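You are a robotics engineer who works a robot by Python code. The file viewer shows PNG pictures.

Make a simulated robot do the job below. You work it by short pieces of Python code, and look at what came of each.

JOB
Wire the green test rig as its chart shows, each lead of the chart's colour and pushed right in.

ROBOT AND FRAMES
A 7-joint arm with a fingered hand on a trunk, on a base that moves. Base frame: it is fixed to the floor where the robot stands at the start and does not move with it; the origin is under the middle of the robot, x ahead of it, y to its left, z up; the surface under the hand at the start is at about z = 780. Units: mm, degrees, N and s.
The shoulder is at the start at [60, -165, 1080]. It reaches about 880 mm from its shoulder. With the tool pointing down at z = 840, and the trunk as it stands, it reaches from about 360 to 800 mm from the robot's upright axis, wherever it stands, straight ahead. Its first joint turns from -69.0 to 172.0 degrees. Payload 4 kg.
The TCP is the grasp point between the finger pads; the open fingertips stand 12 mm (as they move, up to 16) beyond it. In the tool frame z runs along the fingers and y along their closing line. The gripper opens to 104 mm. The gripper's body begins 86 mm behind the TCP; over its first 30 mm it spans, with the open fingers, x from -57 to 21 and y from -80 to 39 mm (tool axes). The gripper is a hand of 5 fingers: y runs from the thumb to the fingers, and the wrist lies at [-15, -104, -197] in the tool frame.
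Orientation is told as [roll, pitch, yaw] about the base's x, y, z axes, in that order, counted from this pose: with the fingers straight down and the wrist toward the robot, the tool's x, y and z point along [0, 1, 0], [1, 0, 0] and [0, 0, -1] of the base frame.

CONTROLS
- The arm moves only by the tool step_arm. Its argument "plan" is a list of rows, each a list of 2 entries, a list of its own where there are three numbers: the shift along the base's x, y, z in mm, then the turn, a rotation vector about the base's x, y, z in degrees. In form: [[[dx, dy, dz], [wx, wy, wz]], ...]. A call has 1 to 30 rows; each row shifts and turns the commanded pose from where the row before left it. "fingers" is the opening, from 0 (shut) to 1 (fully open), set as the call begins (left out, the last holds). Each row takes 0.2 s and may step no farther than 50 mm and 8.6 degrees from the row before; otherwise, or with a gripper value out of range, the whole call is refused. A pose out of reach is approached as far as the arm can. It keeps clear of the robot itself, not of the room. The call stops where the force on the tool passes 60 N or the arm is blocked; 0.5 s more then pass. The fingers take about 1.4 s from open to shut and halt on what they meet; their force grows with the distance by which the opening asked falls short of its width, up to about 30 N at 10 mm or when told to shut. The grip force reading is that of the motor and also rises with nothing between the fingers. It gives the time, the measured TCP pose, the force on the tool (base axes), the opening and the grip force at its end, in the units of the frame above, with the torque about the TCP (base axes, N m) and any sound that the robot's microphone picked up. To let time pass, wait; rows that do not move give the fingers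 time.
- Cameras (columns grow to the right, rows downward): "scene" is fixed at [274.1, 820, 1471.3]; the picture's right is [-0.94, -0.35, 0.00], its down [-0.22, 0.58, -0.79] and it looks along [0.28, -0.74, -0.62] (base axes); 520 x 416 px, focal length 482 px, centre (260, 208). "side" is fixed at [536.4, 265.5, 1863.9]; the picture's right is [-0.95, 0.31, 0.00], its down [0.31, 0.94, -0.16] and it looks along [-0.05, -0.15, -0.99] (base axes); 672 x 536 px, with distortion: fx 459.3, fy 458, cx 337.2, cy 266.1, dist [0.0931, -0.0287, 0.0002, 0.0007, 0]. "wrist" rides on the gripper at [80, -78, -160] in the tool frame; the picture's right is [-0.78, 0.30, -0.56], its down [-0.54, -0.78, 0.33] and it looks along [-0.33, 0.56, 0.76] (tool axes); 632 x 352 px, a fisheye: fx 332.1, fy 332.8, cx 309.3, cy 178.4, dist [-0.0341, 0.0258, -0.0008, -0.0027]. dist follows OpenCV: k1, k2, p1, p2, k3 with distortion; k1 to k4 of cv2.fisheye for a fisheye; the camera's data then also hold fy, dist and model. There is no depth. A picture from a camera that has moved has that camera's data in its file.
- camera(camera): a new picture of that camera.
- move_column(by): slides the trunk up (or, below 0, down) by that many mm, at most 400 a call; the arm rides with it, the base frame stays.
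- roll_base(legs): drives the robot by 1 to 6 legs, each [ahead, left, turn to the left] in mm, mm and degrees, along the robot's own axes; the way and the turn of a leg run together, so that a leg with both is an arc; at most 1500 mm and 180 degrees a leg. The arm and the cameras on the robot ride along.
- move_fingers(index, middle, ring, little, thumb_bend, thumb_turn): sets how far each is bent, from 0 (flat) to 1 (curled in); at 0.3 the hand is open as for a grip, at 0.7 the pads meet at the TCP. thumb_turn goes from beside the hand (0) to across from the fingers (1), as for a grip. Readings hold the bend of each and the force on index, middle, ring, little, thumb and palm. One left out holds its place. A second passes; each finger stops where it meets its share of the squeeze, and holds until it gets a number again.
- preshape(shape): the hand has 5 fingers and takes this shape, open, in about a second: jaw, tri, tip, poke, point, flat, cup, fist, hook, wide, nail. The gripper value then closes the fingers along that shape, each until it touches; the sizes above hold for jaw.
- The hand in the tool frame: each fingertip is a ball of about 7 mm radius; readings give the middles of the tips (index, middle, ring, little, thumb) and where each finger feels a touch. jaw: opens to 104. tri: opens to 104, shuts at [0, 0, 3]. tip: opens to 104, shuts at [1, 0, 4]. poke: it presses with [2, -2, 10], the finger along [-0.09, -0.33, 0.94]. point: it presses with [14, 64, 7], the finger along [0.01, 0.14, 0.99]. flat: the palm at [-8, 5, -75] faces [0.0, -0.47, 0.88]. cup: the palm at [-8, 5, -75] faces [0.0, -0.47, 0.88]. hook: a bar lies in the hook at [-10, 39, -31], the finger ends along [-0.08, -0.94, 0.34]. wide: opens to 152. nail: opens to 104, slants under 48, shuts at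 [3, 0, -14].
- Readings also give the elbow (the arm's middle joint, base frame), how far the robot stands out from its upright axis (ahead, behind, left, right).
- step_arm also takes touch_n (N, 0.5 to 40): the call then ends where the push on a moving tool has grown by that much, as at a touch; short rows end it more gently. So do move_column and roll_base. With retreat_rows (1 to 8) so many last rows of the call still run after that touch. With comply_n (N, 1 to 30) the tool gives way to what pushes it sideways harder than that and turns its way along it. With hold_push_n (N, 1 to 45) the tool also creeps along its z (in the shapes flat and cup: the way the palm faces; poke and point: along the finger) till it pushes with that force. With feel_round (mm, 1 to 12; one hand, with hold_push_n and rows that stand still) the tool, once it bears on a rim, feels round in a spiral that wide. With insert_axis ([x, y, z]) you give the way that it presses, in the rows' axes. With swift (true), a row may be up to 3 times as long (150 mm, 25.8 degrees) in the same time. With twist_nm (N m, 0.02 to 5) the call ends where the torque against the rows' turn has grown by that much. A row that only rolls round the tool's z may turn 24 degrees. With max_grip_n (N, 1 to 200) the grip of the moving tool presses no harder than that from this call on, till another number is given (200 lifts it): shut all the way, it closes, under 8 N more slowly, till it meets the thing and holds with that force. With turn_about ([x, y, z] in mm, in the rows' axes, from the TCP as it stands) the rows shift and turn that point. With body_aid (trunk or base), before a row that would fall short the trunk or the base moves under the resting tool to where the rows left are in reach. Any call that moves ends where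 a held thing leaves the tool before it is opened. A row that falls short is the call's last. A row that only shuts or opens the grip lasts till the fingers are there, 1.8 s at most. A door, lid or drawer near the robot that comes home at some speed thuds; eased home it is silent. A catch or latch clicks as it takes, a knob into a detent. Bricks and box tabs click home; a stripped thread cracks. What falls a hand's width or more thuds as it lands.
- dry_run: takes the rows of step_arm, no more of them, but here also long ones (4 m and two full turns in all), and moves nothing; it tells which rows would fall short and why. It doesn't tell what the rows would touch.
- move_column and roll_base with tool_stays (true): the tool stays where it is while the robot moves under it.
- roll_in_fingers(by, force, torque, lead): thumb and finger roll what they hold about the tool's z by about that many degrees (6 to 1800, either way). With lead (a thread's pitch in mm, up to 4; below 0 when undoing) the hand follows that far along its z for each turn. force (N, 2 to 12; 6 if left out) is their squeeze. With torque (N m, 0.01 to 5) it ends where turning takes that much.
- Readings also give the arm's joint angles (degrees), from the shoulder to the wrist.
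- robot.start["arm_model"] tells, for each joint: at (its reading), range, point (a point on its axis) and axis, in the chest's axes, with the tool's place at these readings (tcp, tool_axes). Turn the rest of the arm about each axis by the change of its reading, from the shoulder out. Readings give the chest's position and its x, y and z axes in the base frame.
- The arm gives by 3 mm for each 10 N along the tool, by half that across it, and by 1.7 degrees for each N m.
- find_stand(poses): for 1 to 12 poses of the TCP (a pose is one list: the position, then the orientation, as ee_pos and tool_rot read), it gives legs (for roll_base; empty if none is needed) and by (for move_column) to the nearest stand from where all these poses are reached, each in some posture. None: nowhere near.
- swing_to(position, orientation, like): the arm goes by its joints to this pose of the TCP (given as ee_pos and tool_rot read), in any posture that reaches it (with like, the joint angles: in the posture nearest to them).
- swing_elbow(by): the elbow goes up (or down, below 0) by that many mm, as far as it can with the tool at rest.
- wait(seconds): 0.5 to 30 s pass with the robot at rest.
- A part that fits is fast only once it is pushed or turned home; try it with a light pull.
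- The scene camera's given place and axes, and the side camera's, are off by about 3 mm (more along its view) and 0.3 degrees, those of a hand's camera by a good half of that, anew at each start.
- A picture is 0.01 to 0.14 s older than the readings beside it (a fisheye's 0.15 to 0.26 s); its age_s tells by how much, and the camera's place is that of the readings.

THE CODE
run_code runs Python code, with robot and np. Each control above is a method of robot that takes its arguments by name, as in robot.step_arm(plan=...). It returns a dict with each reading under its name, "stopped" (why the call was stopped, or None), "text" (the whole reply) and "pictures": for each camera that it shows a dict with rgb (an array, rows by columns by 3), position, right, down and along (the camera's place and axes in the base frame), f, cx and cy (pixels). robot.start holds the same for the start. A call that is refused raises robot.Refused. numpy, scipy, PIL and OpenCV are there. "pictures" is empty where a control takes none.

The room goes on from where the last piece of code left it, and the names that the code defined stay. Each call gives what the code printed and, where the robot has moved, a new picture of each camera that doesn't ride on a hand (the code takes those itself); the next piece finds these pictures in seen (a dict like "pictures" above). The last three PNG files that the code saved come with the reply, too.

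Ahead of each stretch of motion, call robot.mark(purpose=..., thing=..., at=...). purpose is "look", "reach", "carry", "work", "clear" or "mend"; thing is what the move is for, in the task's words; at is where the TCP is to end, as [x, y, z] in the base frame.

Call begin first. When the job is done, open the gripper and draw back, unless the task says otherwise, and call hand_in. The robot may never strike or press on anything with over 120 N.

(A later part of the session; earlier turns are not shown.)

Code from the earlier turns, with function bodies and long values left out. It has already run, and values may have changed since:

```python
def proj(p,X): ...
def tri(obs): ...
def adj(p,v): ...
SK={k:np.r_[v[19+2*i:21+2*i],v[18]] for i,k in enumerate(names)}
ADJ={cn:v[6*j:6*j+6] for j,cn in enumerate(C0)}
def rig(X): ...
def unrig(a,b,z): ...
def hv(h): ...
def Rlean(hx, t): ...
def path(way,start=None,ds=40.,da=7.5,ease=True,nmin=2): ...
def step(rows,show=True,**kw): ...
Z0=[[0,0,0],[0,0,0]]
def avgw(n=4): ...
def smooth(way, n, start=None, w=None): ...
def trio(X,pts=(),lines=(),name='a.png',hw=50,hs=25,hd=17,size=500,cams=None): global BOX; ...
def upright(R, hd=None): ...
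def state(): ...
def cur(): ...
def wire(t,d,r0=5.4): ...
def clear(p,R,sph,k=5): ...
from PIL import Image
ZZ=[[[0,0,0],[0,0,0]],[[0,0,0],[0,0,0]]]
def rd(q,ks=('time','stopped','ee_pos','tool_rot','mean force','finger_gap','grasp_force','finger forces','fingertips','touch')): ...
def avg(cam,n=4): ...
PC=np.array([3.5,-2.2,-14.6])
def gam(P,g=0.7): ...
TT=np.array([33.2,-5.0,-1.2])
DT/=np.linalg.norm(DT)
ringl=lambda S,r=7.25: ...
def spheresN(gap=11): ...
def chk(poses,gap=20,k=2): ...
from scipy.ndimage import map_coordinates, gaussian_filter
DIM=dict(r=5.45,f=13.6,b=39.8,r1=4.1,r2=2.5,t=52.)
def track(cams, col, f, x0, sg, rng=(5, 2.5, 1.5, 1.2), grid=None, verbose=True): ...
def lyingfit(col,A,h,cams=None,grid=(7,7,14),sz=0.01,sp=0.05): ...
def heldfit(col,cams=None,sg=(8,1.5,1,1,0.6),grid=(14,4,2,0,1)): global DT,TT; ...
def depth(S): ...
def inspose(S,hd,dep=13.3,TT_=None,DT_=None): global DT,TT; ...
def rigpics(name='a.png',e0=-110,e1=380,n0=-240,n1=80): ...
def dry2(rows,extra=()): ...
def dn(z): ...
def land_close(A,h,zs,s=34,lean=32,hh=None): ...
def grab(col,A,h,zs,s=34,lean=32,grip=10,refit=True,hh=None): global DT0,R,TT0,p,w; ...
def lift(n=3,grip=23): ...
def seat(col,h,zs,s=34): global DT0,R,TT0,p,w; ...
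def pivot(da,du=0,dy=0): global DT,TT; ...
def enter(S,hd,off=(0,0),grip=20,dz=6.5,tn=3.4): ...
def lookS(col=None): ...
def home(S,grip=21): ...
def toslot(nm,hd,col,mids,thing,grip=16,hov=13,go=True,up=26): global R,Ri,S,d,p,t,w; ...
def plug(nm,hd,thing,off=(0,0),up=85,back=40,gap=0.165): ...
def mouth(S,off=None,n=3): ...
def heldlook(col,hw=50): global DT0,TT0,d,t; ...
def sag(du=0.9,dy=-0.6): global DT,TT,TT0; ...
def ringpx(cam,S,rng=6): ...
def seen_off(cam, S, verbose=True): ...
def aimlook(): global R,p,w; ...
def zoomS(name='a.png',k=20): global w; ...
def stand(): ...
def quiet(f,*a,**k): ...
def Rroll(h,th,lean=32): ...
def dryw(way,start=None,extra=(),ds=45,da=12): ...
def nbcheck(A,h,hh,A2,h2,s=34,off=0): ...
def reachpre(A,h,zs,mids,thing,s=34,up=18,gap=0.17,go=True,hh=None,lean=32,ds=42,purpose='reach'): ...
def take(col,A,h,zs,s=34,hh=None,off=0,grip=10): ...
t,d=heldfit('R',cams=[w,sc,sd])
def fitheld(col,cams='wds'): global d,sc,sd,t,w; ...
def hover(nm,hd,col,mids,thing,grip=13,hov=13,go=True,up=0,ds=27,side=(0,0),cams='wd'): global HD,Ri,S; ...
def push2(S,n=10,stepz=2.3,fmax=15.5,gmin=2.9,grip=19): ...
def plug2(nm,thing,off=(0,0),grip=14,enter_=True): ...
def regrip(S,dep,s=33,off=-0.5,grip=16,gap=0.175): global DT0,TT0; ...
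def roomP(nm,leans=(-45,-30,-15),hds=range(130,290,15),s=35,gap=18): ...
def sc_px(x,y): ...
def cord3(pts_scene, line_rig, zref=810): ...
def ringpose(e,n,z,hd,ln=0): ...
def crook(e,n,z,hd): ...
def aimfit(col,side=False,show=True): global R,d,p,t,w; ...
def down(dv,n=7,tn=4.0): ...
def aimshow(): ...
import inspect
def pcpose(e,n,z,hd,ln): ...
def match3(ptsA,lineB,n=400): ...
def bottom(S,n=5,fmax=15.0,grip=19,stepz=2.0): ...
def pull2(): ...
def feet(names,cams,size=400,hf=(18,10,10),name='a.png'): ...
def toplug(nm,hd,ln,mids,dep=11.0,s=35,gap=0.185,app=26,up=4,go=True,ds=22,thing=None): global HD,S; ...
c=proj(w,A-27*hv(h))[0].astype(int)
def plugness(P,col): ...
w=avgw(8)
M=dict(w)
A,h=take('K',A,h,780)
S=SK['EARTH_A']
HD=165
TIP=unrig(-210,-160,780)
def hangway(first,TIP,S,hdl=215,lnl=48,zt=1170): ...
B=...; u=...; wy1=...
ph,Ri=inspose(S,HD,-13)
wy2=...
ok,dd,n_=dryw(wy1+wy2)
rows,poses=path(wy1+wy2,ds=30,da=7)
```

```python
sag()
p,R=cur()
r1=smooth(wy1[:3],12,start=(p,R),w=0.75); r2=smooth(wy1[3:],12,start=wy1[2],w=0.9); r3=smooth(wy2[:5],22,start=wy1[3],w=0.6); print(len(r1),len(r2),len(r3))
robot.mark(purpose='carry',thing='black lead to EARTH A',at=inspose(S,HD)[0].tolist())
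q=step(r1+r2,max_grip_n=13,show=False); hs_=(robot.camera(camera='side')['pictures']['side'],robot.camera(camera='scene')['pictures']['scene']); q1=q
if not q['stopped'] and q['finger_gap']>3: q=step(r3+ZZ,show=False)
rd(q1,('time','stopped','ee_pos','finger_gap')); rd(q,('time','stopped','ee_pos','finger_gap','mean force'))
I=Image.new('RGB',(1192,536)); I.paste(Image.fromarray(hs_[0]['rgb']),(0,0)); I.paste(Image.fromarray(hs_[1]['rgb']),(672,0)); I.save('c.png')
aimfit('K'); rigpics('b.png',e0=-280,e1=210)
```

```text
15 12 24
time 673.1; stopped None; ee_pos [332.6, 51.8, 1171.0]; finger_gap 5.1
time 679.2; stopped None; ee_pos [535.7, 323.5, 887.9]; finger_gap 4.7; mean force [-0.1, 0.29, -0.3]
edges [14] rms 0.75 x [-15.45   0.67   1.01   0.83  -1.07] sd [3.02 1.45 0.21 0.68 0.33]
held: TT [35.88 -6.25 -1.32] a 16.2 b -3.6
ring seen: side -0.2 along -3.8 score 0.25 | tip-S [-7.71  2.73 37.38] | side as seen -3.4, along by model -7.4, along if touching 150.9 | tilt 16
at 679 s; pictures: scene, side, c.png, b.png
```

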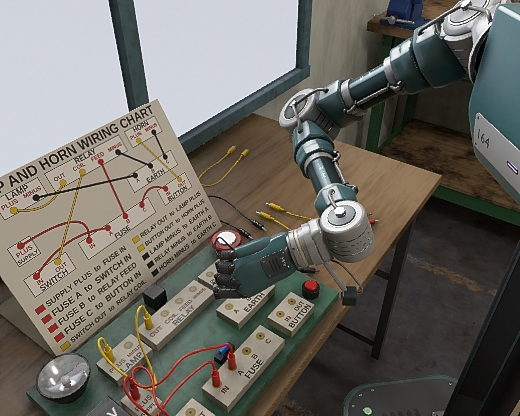

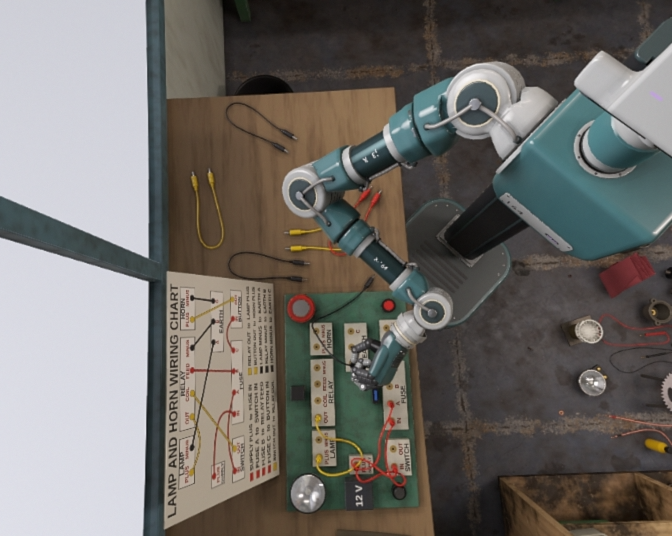

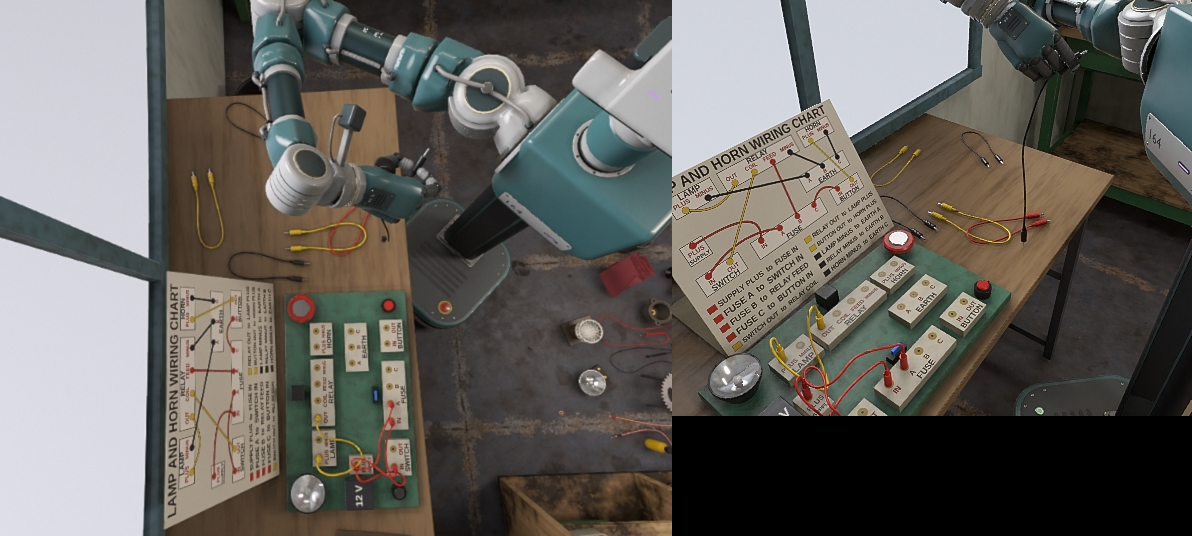

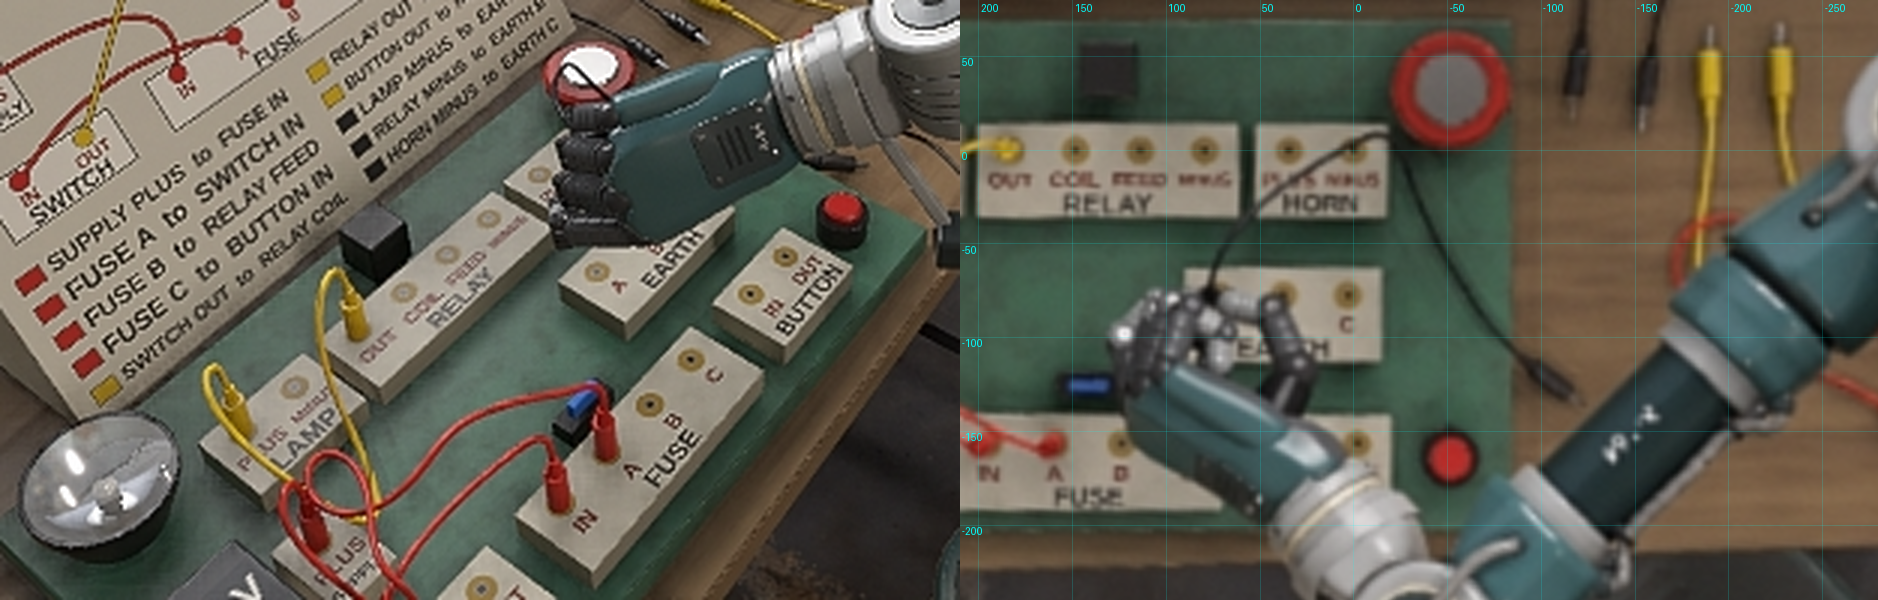

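```python
hs2=(adj(hs_[0],ADJ['side']),adj(hs_[1],ADJ['scene']))
X,er=tri([(hs2[0],(383.5,240)),(hs2[1],(352,240))]); print('hung at',X,rig(X),er,'tcp',q1['ee_pos'])
sd=avg('side',4); sc=avg('scene',4); w=avgw(4)
trio(unrig(-110,-125,790),hw=70,hs=30,hd=26,size=620,cams=(gam(w,0.7),gam(sc,0.8),gam(sd,0.8)))
trio(S+[0,0,45],lines=wire(t,d,6)+[ringl(S)],hw=75,hs=35,hd=26,size=620,cams=(gam(w,0.7),sc,sd),name='b.png')
```

```text
hung at [361.58  81.05 819.94] [-205.05 -164.55  819.94] [2.3406386666571, 2.340638666657055] tcp [332.6, 51.8, 1171.0]
at 679 s; pictures: a.png, b.png
```

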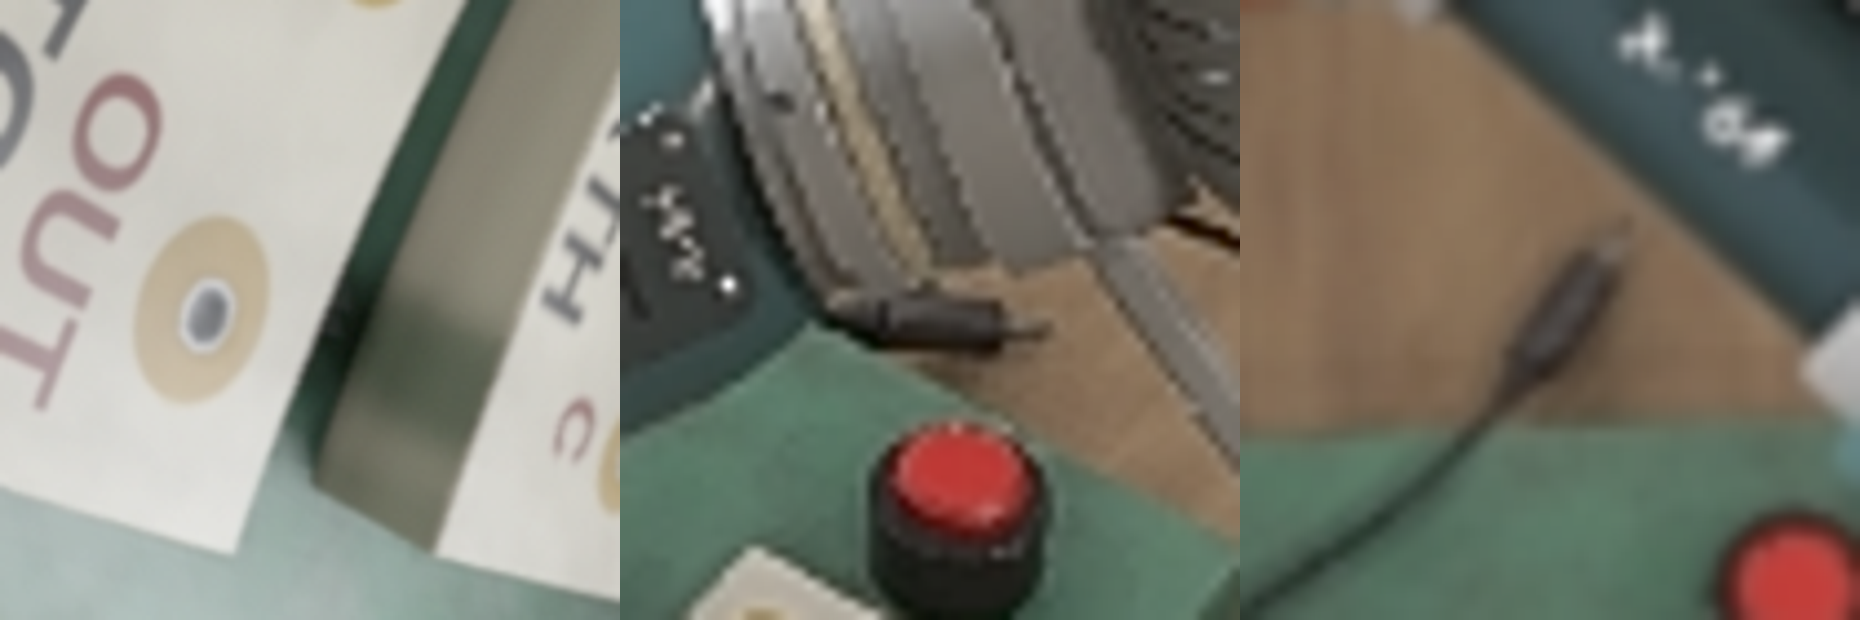

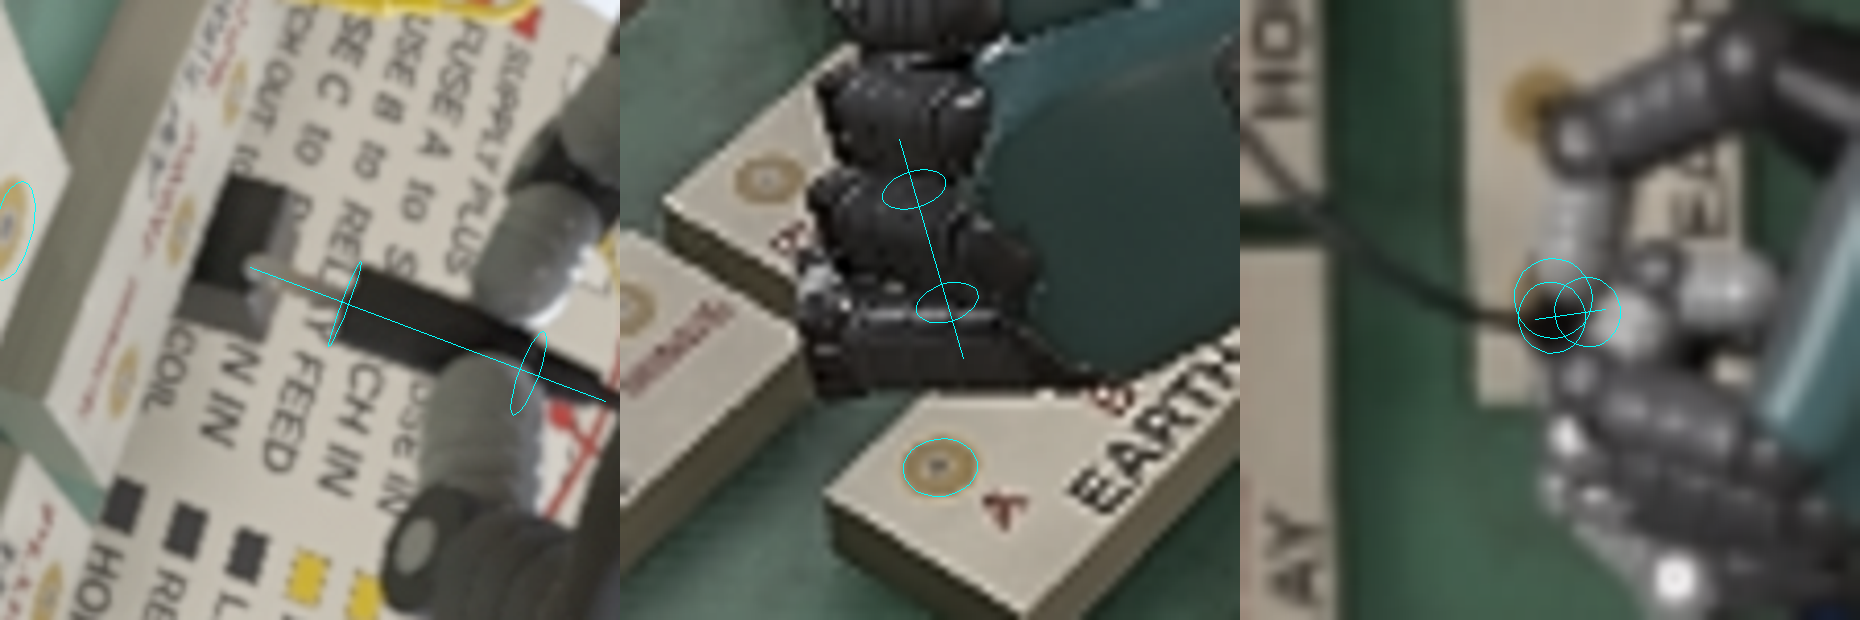

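```python
def Rins(hd,lean):
    # the hand at this lean, rolled so that the held plug has no sideways tilt
    global DT
    sv=DT.copy(); a=np.radians(90+lean); b=np.arcsin(sv[1]); DT=np.array([np.cos(a)*np.cos(b),np.sin(b),np.sin(a)*np.cos(b)]); R_=upright(Rlean(hd,lean),hd); DT=sv; return R_
def tipto(tg,Rr,ds=10,da=4,**kw):
    p_,R_=cur(); pg=np.array(tg)-Rr@TT; rows=path([(pg,Rr)],start=(p_,R_),ds=ds,da=da)[0]
    if not dry2(rows,dn(18)): return None
    q=step(rows+ZZ,show=False,**kw); return q
Ri=Rins(HD,-65); print(Ri@DT, clear(S-[0,0,13]-Ri@TT,Ri,spheresN(7),3))
TT0,DT0=TT.copy(),DT.copy()
q=tipto(S+[0,0,7],Ri); print(q['finger_gap'])
aimfit('K'); aimshow()
```

```text
[-0.15  0.04 -0.99] [(14.2, 'tIP', 'EARTH'), (14.3, 'ttip', 'EARTH'), (16.0, 'itip', 'EARTH')]
4.7
edges [12] rms 0.86 x [ 9.52 -0.61  0.   -0.63  1.06] sd [3.48 1.48 0.22 0.69 0.31]
held: TT [34.02 -5.53  3.5 ] a 25.8 b -4.1
ring seen: side 0.8 along -4.8 score 0.12 | tip-S [ 4.18 -2.15  7.6 ] | side as seen 1.9, along by model 3.8, along if touching 64.8 | tilt 1
at 680 s; pictures: scene, side, a.png
```

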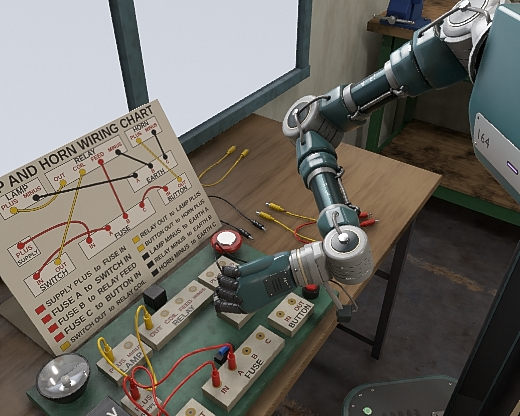

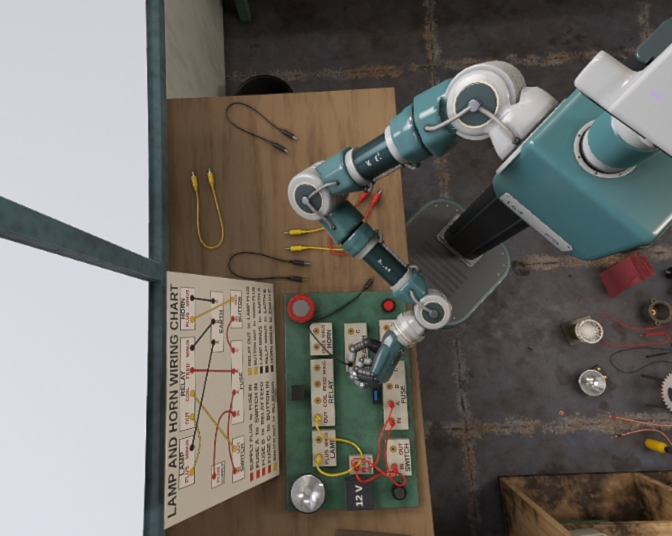

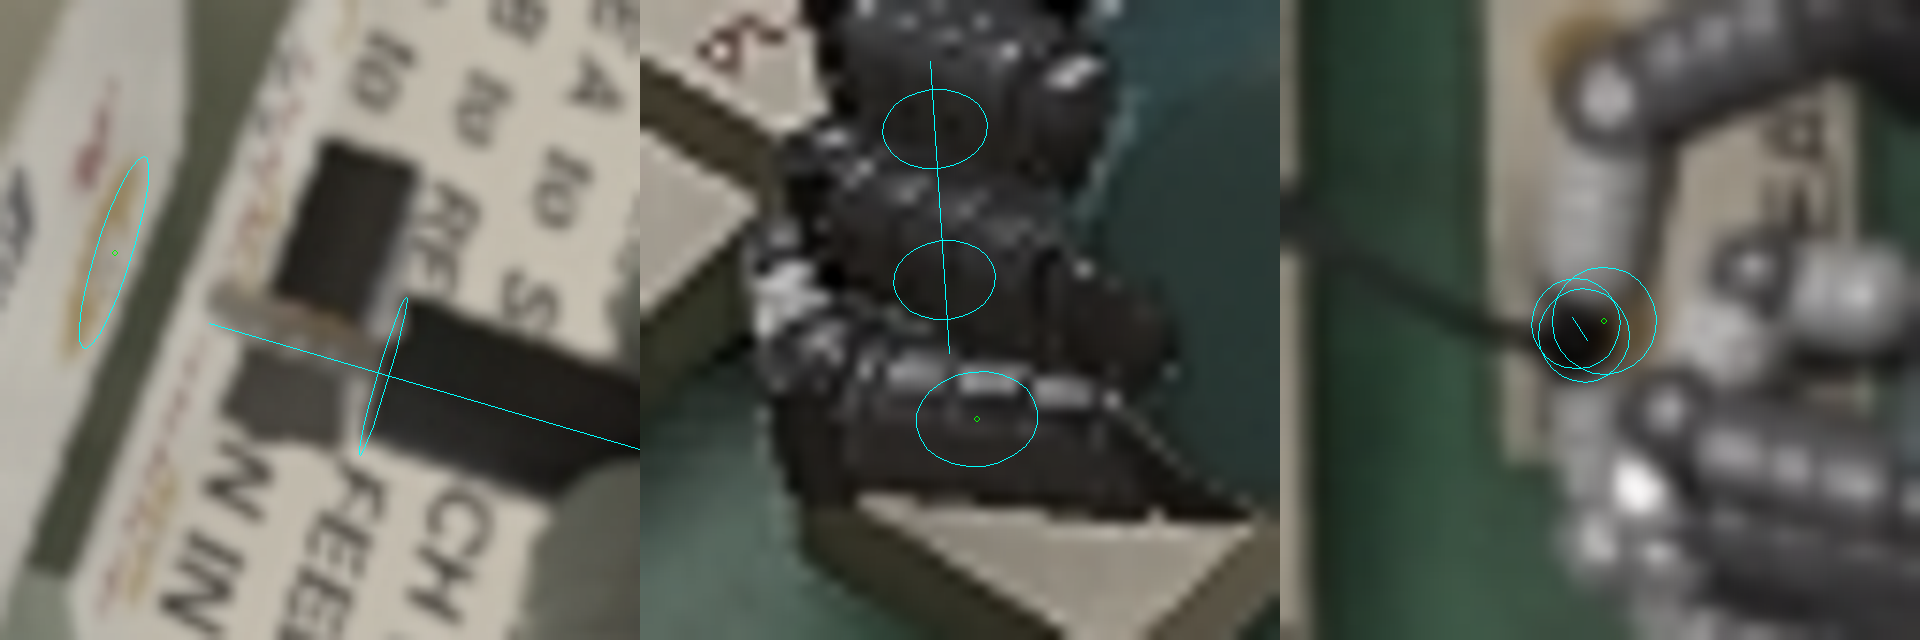

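```python
KM=['table']
_pl=plugness
def plugness(P,col):
    if col=='K' and KM[0]=='bright':
        lum=P['rgb'].astype(float).mean(2); return np.clip(1-lum/170,0,1)
    return _pl(P,col)
KM[0]='bright'
w=avgw(10); sd=avg('side',8)
TT0,DT0=np.array([32.08,-5.03,5.58]),np.array([0.85,-0.08,0.52]); DT0/=np.linalg.norm(DT0); sag(); TTk,DTk=TT0.copy(),DT0.copy()
t,d=heldfit('K',cams=[w],sg=(25,1.6,1.5,0.8,0.6),grid=(25,3,2,0,1))
print(t-S,d)
trio(t-22*d,lines=wire(t,d,6)+[ringl(S)],hw=55,hs=14,size=900,cams=(gam(w,0.6),gam(sd,0.6)))
```

```text
edges [18] rms 0.97 x [-14.02   1.69   1.22   1.12  -0.66] sd [3.03 1.4  0.23 0.67 0.32]
held: TT [35.71 -5.23 -0.13] a 17.4 b -2.8
[ 0.44 -0.71  7.62] [-0.12  0.05 -0.99]
at 680 s; pictures: a.png
```

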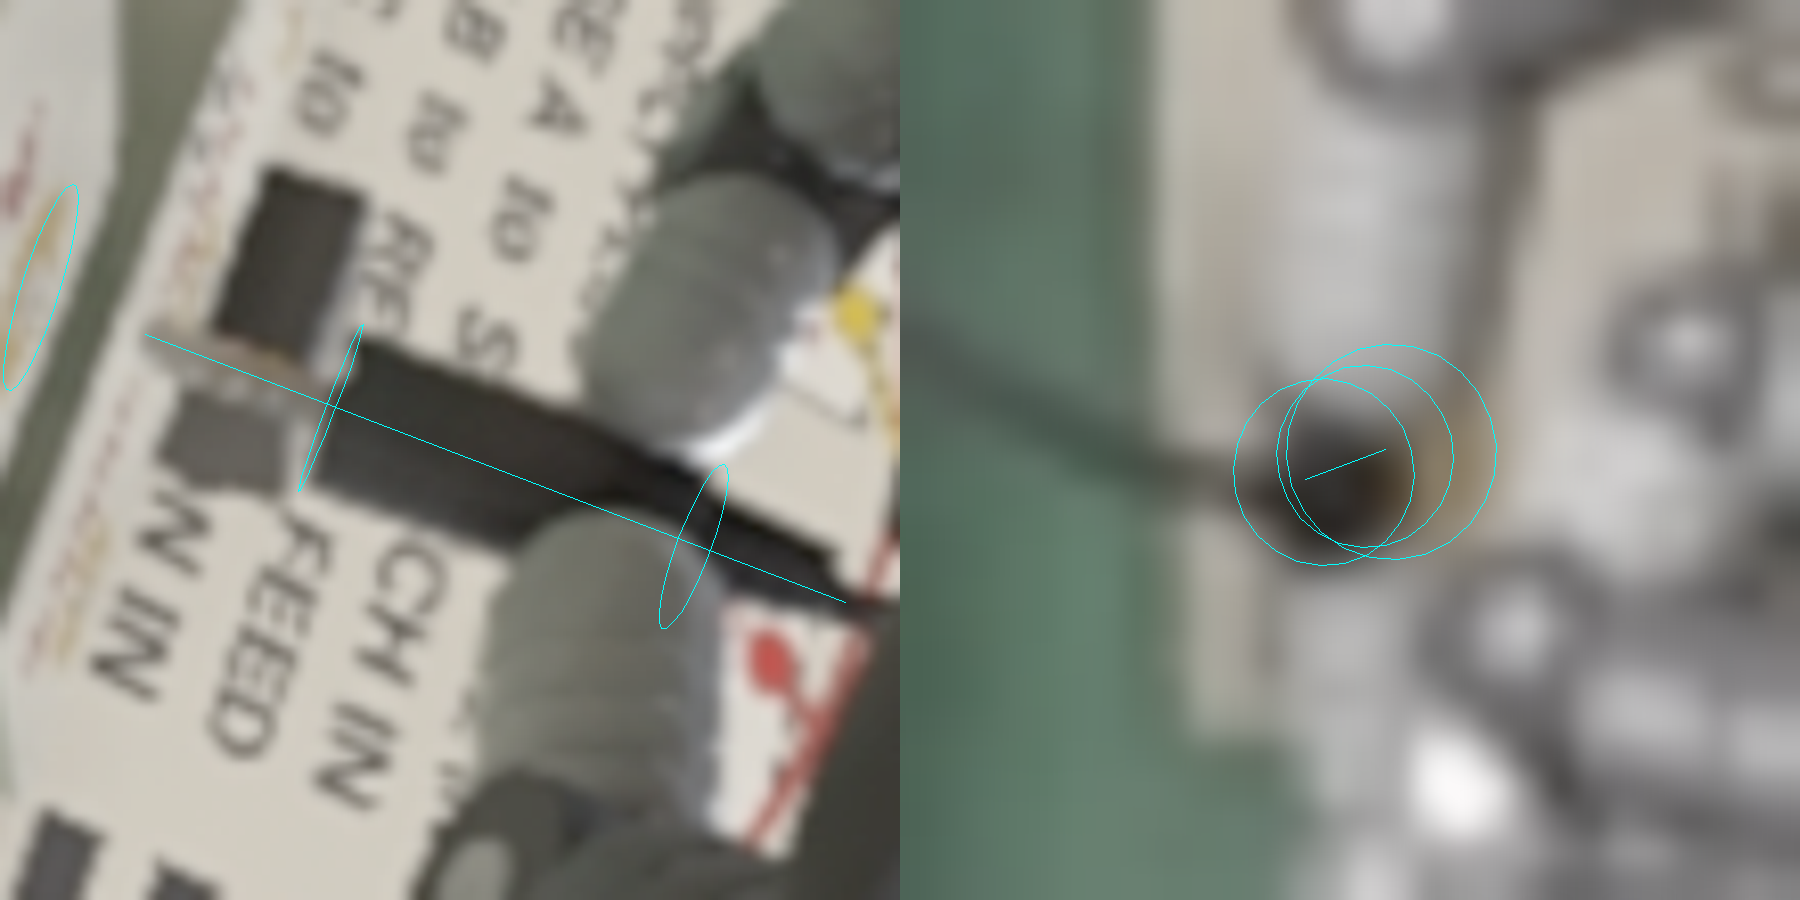

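```python
src=inspect.getsource(track)
src=src.replace("so=least_squares(res,x); x=so.x","so=least_squares(res,np.r_[x,bias]); x=so.x[:len(x0)]; bias=so.x[len(x0):]")
src=src.replace("out=list((x-x0)/sg)","bs=x[len(x0):]; x=x[:len(x0)]; out=list((x-x0)/sg)+list(bs/0.7)")
src=src.replace("for cam,Ue,Nn,ok,s_ in obs:\n                e=((proj(cam,outline(cam['position'],*f(x))[0])-Ue)*Nn).sum(1)[ok]/s_","for (cam,Ue,Nn,ok,s_),b_ in zip(obs,bs):\n                e=(((proj(cam,outline(cam['position'],*f(x))[0])-Ue)*Nn).sum(1)[ok]-b_)/s_")
src=src.replace("x=x0.copy(); M=","x=x0.copy(); bias=np.zeros(len(cams)); M=").replace("'sd',sdv.round(2))","'sd',sdv.round(2)[:len(x0)],'bias',bias.round(2))")
exec(src); TRACKSRC=src
lat,al,sd_,am_,at_=aimfit('K',show=False)
trio(t-22*d,lines=wire(t,d,6)+[ringl(S)],hw=55,hs=14,size=900,cams=(gam(w,0.6),gam(sd,0.6)))
```

```text
edges [15] rms 0.45 x [-12.48   0.05   1.56   0.22  -0.28] sd [3.35 1.43 0.23 0.68 0.33] bias [0.64]
held: TT [36.15 -5.94  0.12] a 18.9 b -4.4
ring seen: side 0.7 along -4.9 score 0.12 | tip-S [ 0.28 -1.36  7.07] | side as seen 0.7, along by model 0.1, along if touching 55.2 | tilt 6
at 680 s; pictures: a.png
```

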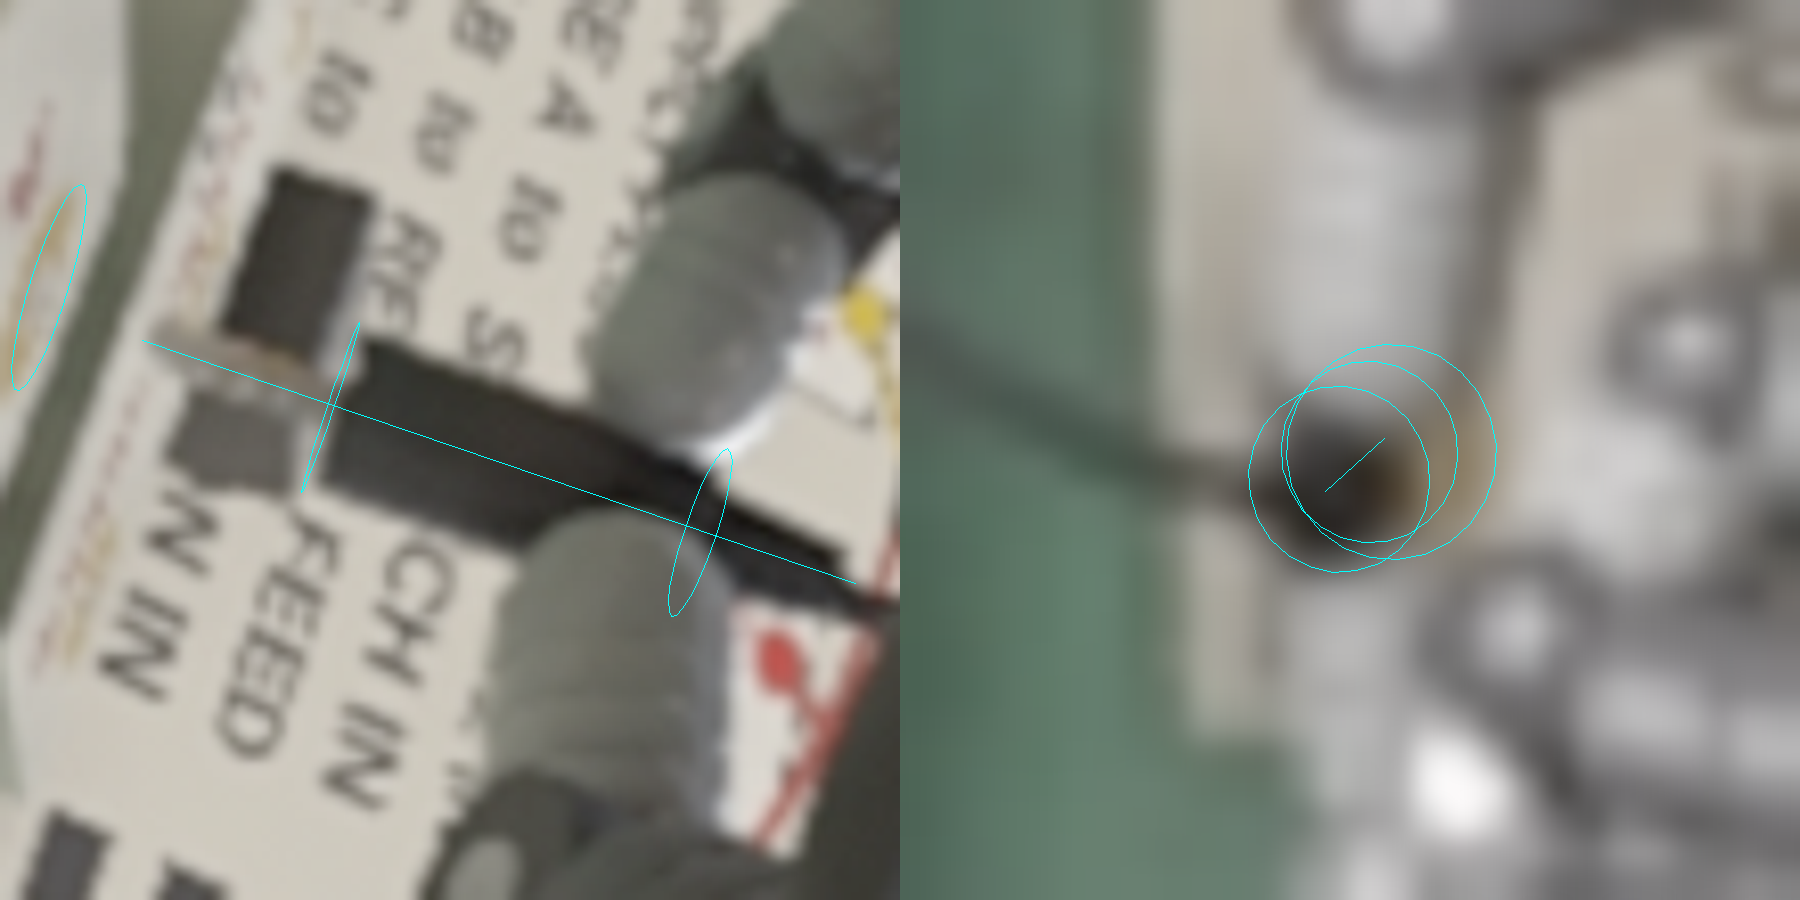

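```python
robot.mark(purpose='work',thing='black lead plug into EARTH A',at=(S-[0,0,13.4]-cur()[1]@TT).tolist())
q=down(-0.7*lat+[0,0,-3],n=9,tn=3.6)
zoomS()
```

```text
mean force None; wrist_force [0.5, 0.6, -0.4]; finger_gap 4.6; finger forces [6.9, 0.0, 0.1, 0.0, 7.1, 0.1]
stopped True depth 0.9
at 683 s; pictures: scene, side, a.png
```

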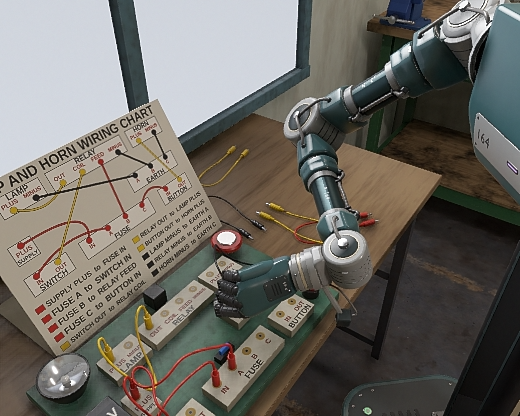

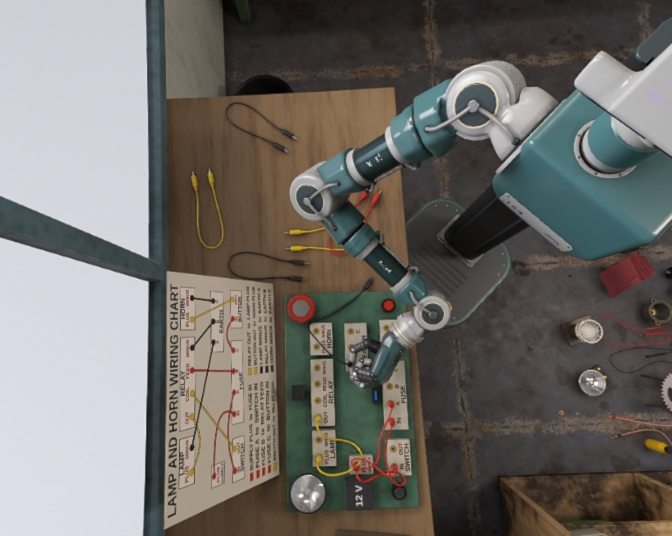

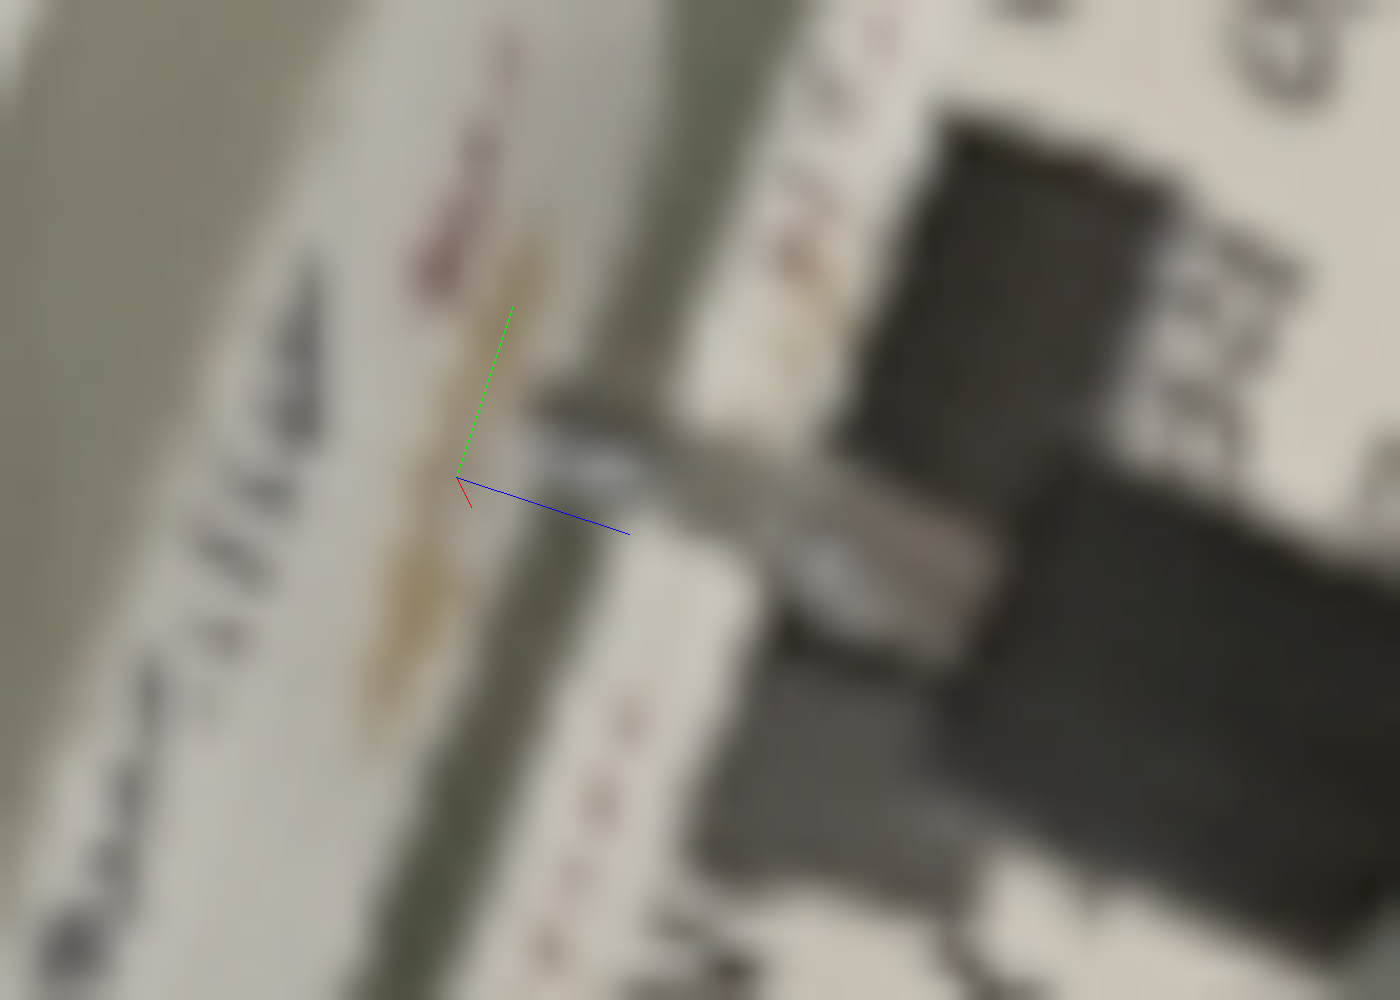

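```python
print(q['stopped']); lat,al,sd_,am_,at_=aimfit('K',show=False); print(lat,al,state()['parts'])
sd=avg('side',8)
trio(t-22*d,lines=wire(t,d,6)+[ringl(S)],hw=55,hs=14,size=900,cams=(gam(w,0.6),gam(sd,0.6)))
```

```text
stopped in row 8: the force on the tool changed by as much as was asked; the commanded pose now lies on the row's line, as far along as the tool got
edges [9] rms 0.57 x [-21.06   0.26  -0.3    0.67  -0.75] sd [3.76 1.57 0.29 0.69 0.33] bias [0.64]
held: TT [35.47 -6.01 -5.14] a 10.3 b -4.0
ring seen: side 0.4 along 0.3 score 0.10 | tip-S [-4.05  1.09  1.94] | side as seen -2.0, along by model -3.9, along if touching 10.9 | tilt 15
[ 0.13 -0.99  0.  ] [ 0.99  0.13 -0.  ] (array([539.5, 321.6, 852.6]), array([537.67, 323.75, 850.91]), array([537.96, 322.09, 851.74]))
at 683 s; pictures: a.png
```

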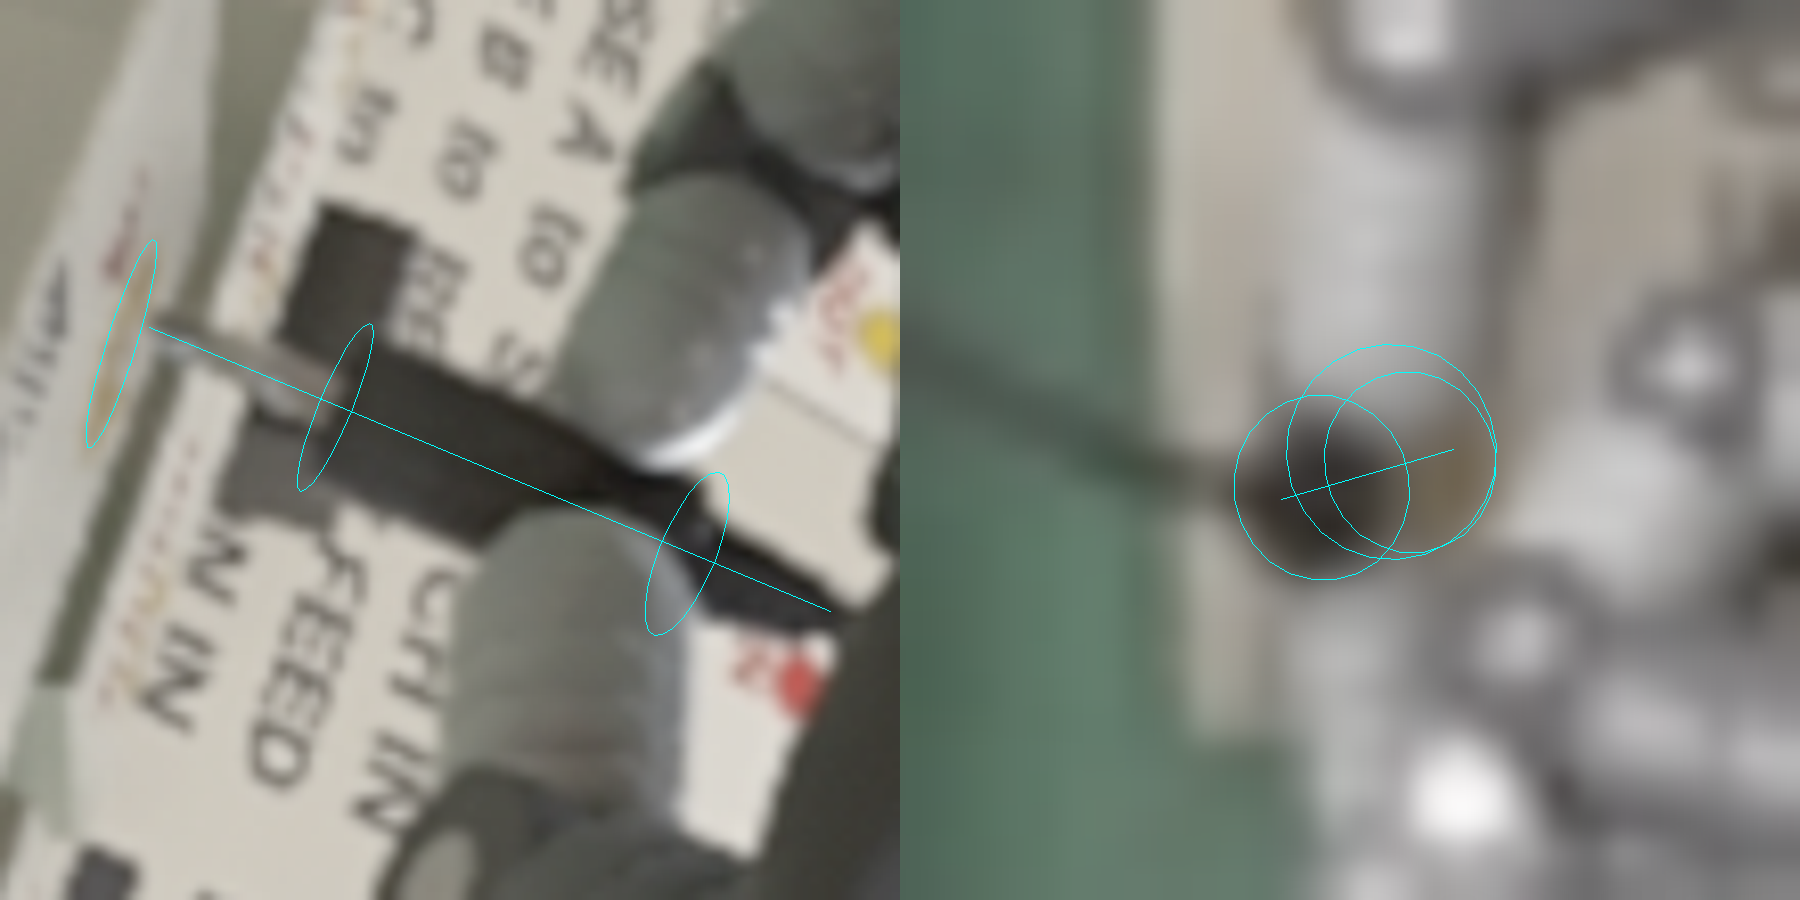

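```python
TT0,DT0=TT.copy(),DT.copy()
dv=2.2*lat+1.8*al
q=step([[(dv/2).tolist(),[0,0,0]]]*2+[Z0],show=False)
q=step(dn(0.8)*7+ZZ,touch_n=2.2,show=False); rd(q,('stopped','mean force','wrist_force','finger_gap','finger forces')); print('depth %.1f'%depth(S))
zoomS()
```

```text
stopped stopped in row 6: the force on the tool changed by as much as was asked; the commanded pose now lies on the row's line, as far along as the tool got; mean force None; wrist_force [0.3, -0.5, -0.5]; finger_gap 5.1; finger forces [6.4, 0.0, 0.0, 0.1, 6.7, 0.0]
depth 0.5
at 685 s; pictures: scene, side, a.png
```

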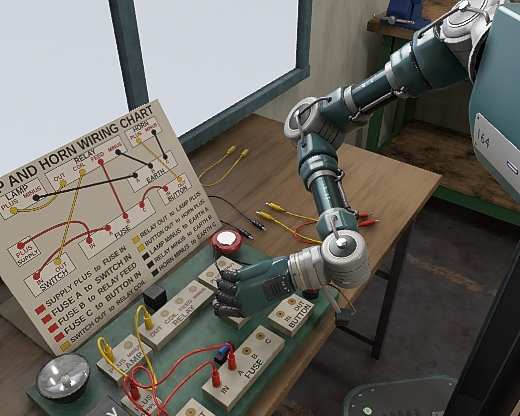

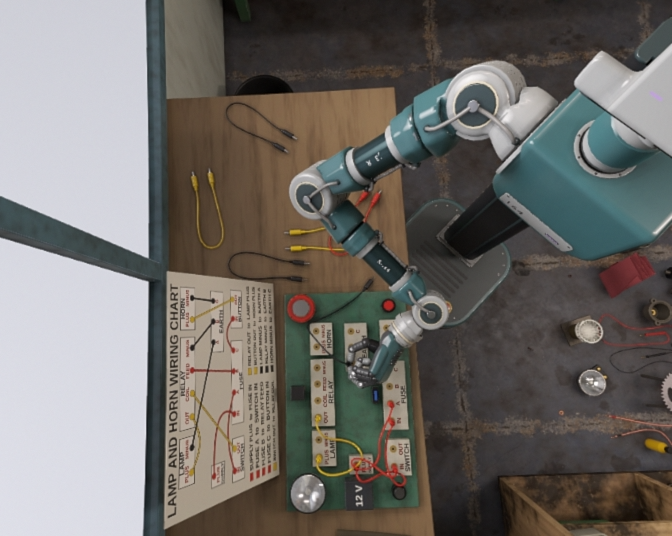

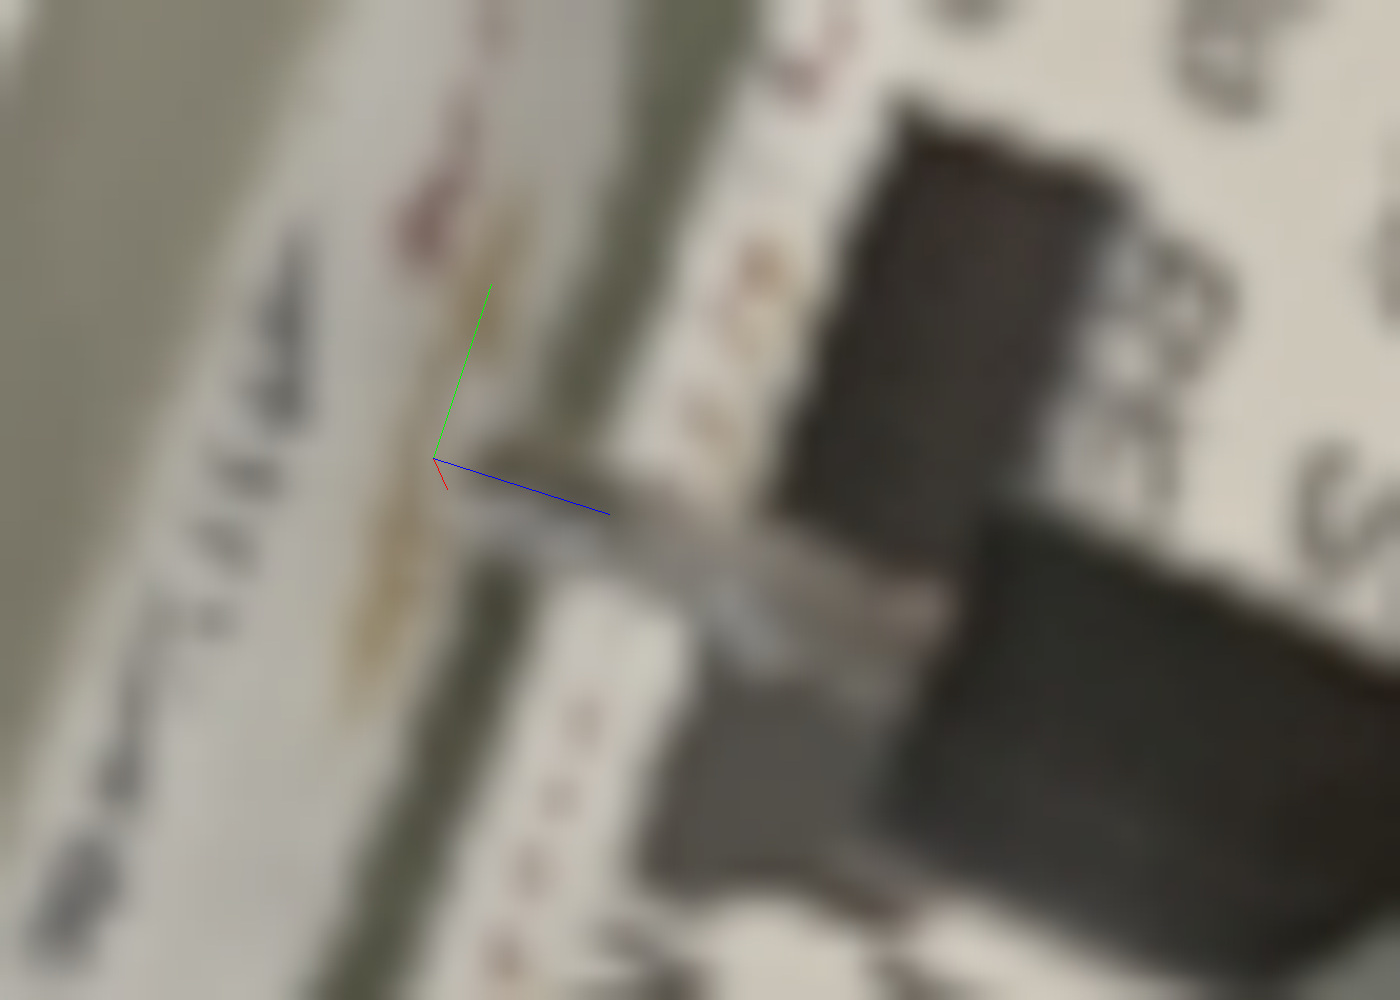

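```python
lat,al,sd_,am_,at_=aimfit('K',show=False)
sd=avg('side',16); emp=adj(hs_[0],ADJ['side'])
p,R=cur(); G=p+R@PC; nr=hv(HD)
xs=np.arange(-14,15,1.5)
def prof(P,z,off=0):
    U=proj(P,[np.r_[(G+x*nr+off*hv(HD-90))[:2],z] for x in xs]); return np.array([map_coordinates(P['rgb'][...,c].astype(float),[U[:,1],U[:,0]],order=1) for c in range(3)]).round().astype(int)
print('G-S near',(G-S)@nr,'idx',(G-S)@hv(HD-90)); print(xs)
for off in (-2,0,2): print(off); print(prof(sd,845,off)[[0,2]])
print('empty'); print(prof(emp,845)[[0,2]])
trio(t-22*d,lines=wire(t,d,6)+[ringl(S)],hw=55,hs=10,hd=10,size=640,cams=(gam(w,0.6),sd,emp))
```

```text
edges [11] rms 0.37 x [-0.62  0.17 -1.44 -0.01 -0.04] sd [3.45 1.58 0.33 0.69 0.32] bias [0.71]
held: TT [34.11 -5.85 -5.74] a 9.7 b -3.8
ring seen: side -0.1 along -5.0 score 0.08 | tip-S [-2.25 -0.35  1.02] | side as seen 0.2, along by model -2.3, along if touching 11.2 | tilt 15
G-S near -2.913330408480308 idx 0.6258505483749723
[-14.  -12.5 -11.   -9.5  -8.   -6.5  -5.   -3.5  -2.   -0.5   1.    2.5   4.    5.5   7.    8.5  10.   11.5  13.   14.5]
-2
[[ 32  36  31  26  21  18  20  27  38  43  45  46  61  74  83 111 135 154 161 165]
 [ 32  35  29  23  19  16  18  24  33  35  33  29  38  47  57  91 120 145 156 162]]
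0
[[ 47  43  33  25  19  15  16  21  31  39  44  47  62  79  97 127 146 159 167 174]
 [ 49  43  31  22  16  12  13  17  25  29  29  26  37  53  73 109 135 153 163 171]]
2
[[ 62  66  56  41  27  20  23  30  40  50  57  61  68  83 104 127 144 157 171 165]
 [ 64  66  53  37  23  17  20  26  33  39  40  39  44  61  85 114 136 153 168 162]]
empty
[[ 70 103 147 167 173 172 158 143 136 121 110 105 129 143 147 163 175 181 166 149]
 [ 66  92 129 143 143 134 110  87  75  62  51  45  66  79  85 109 130 142 130 111]]
at 685 s; pictures: a.png
```

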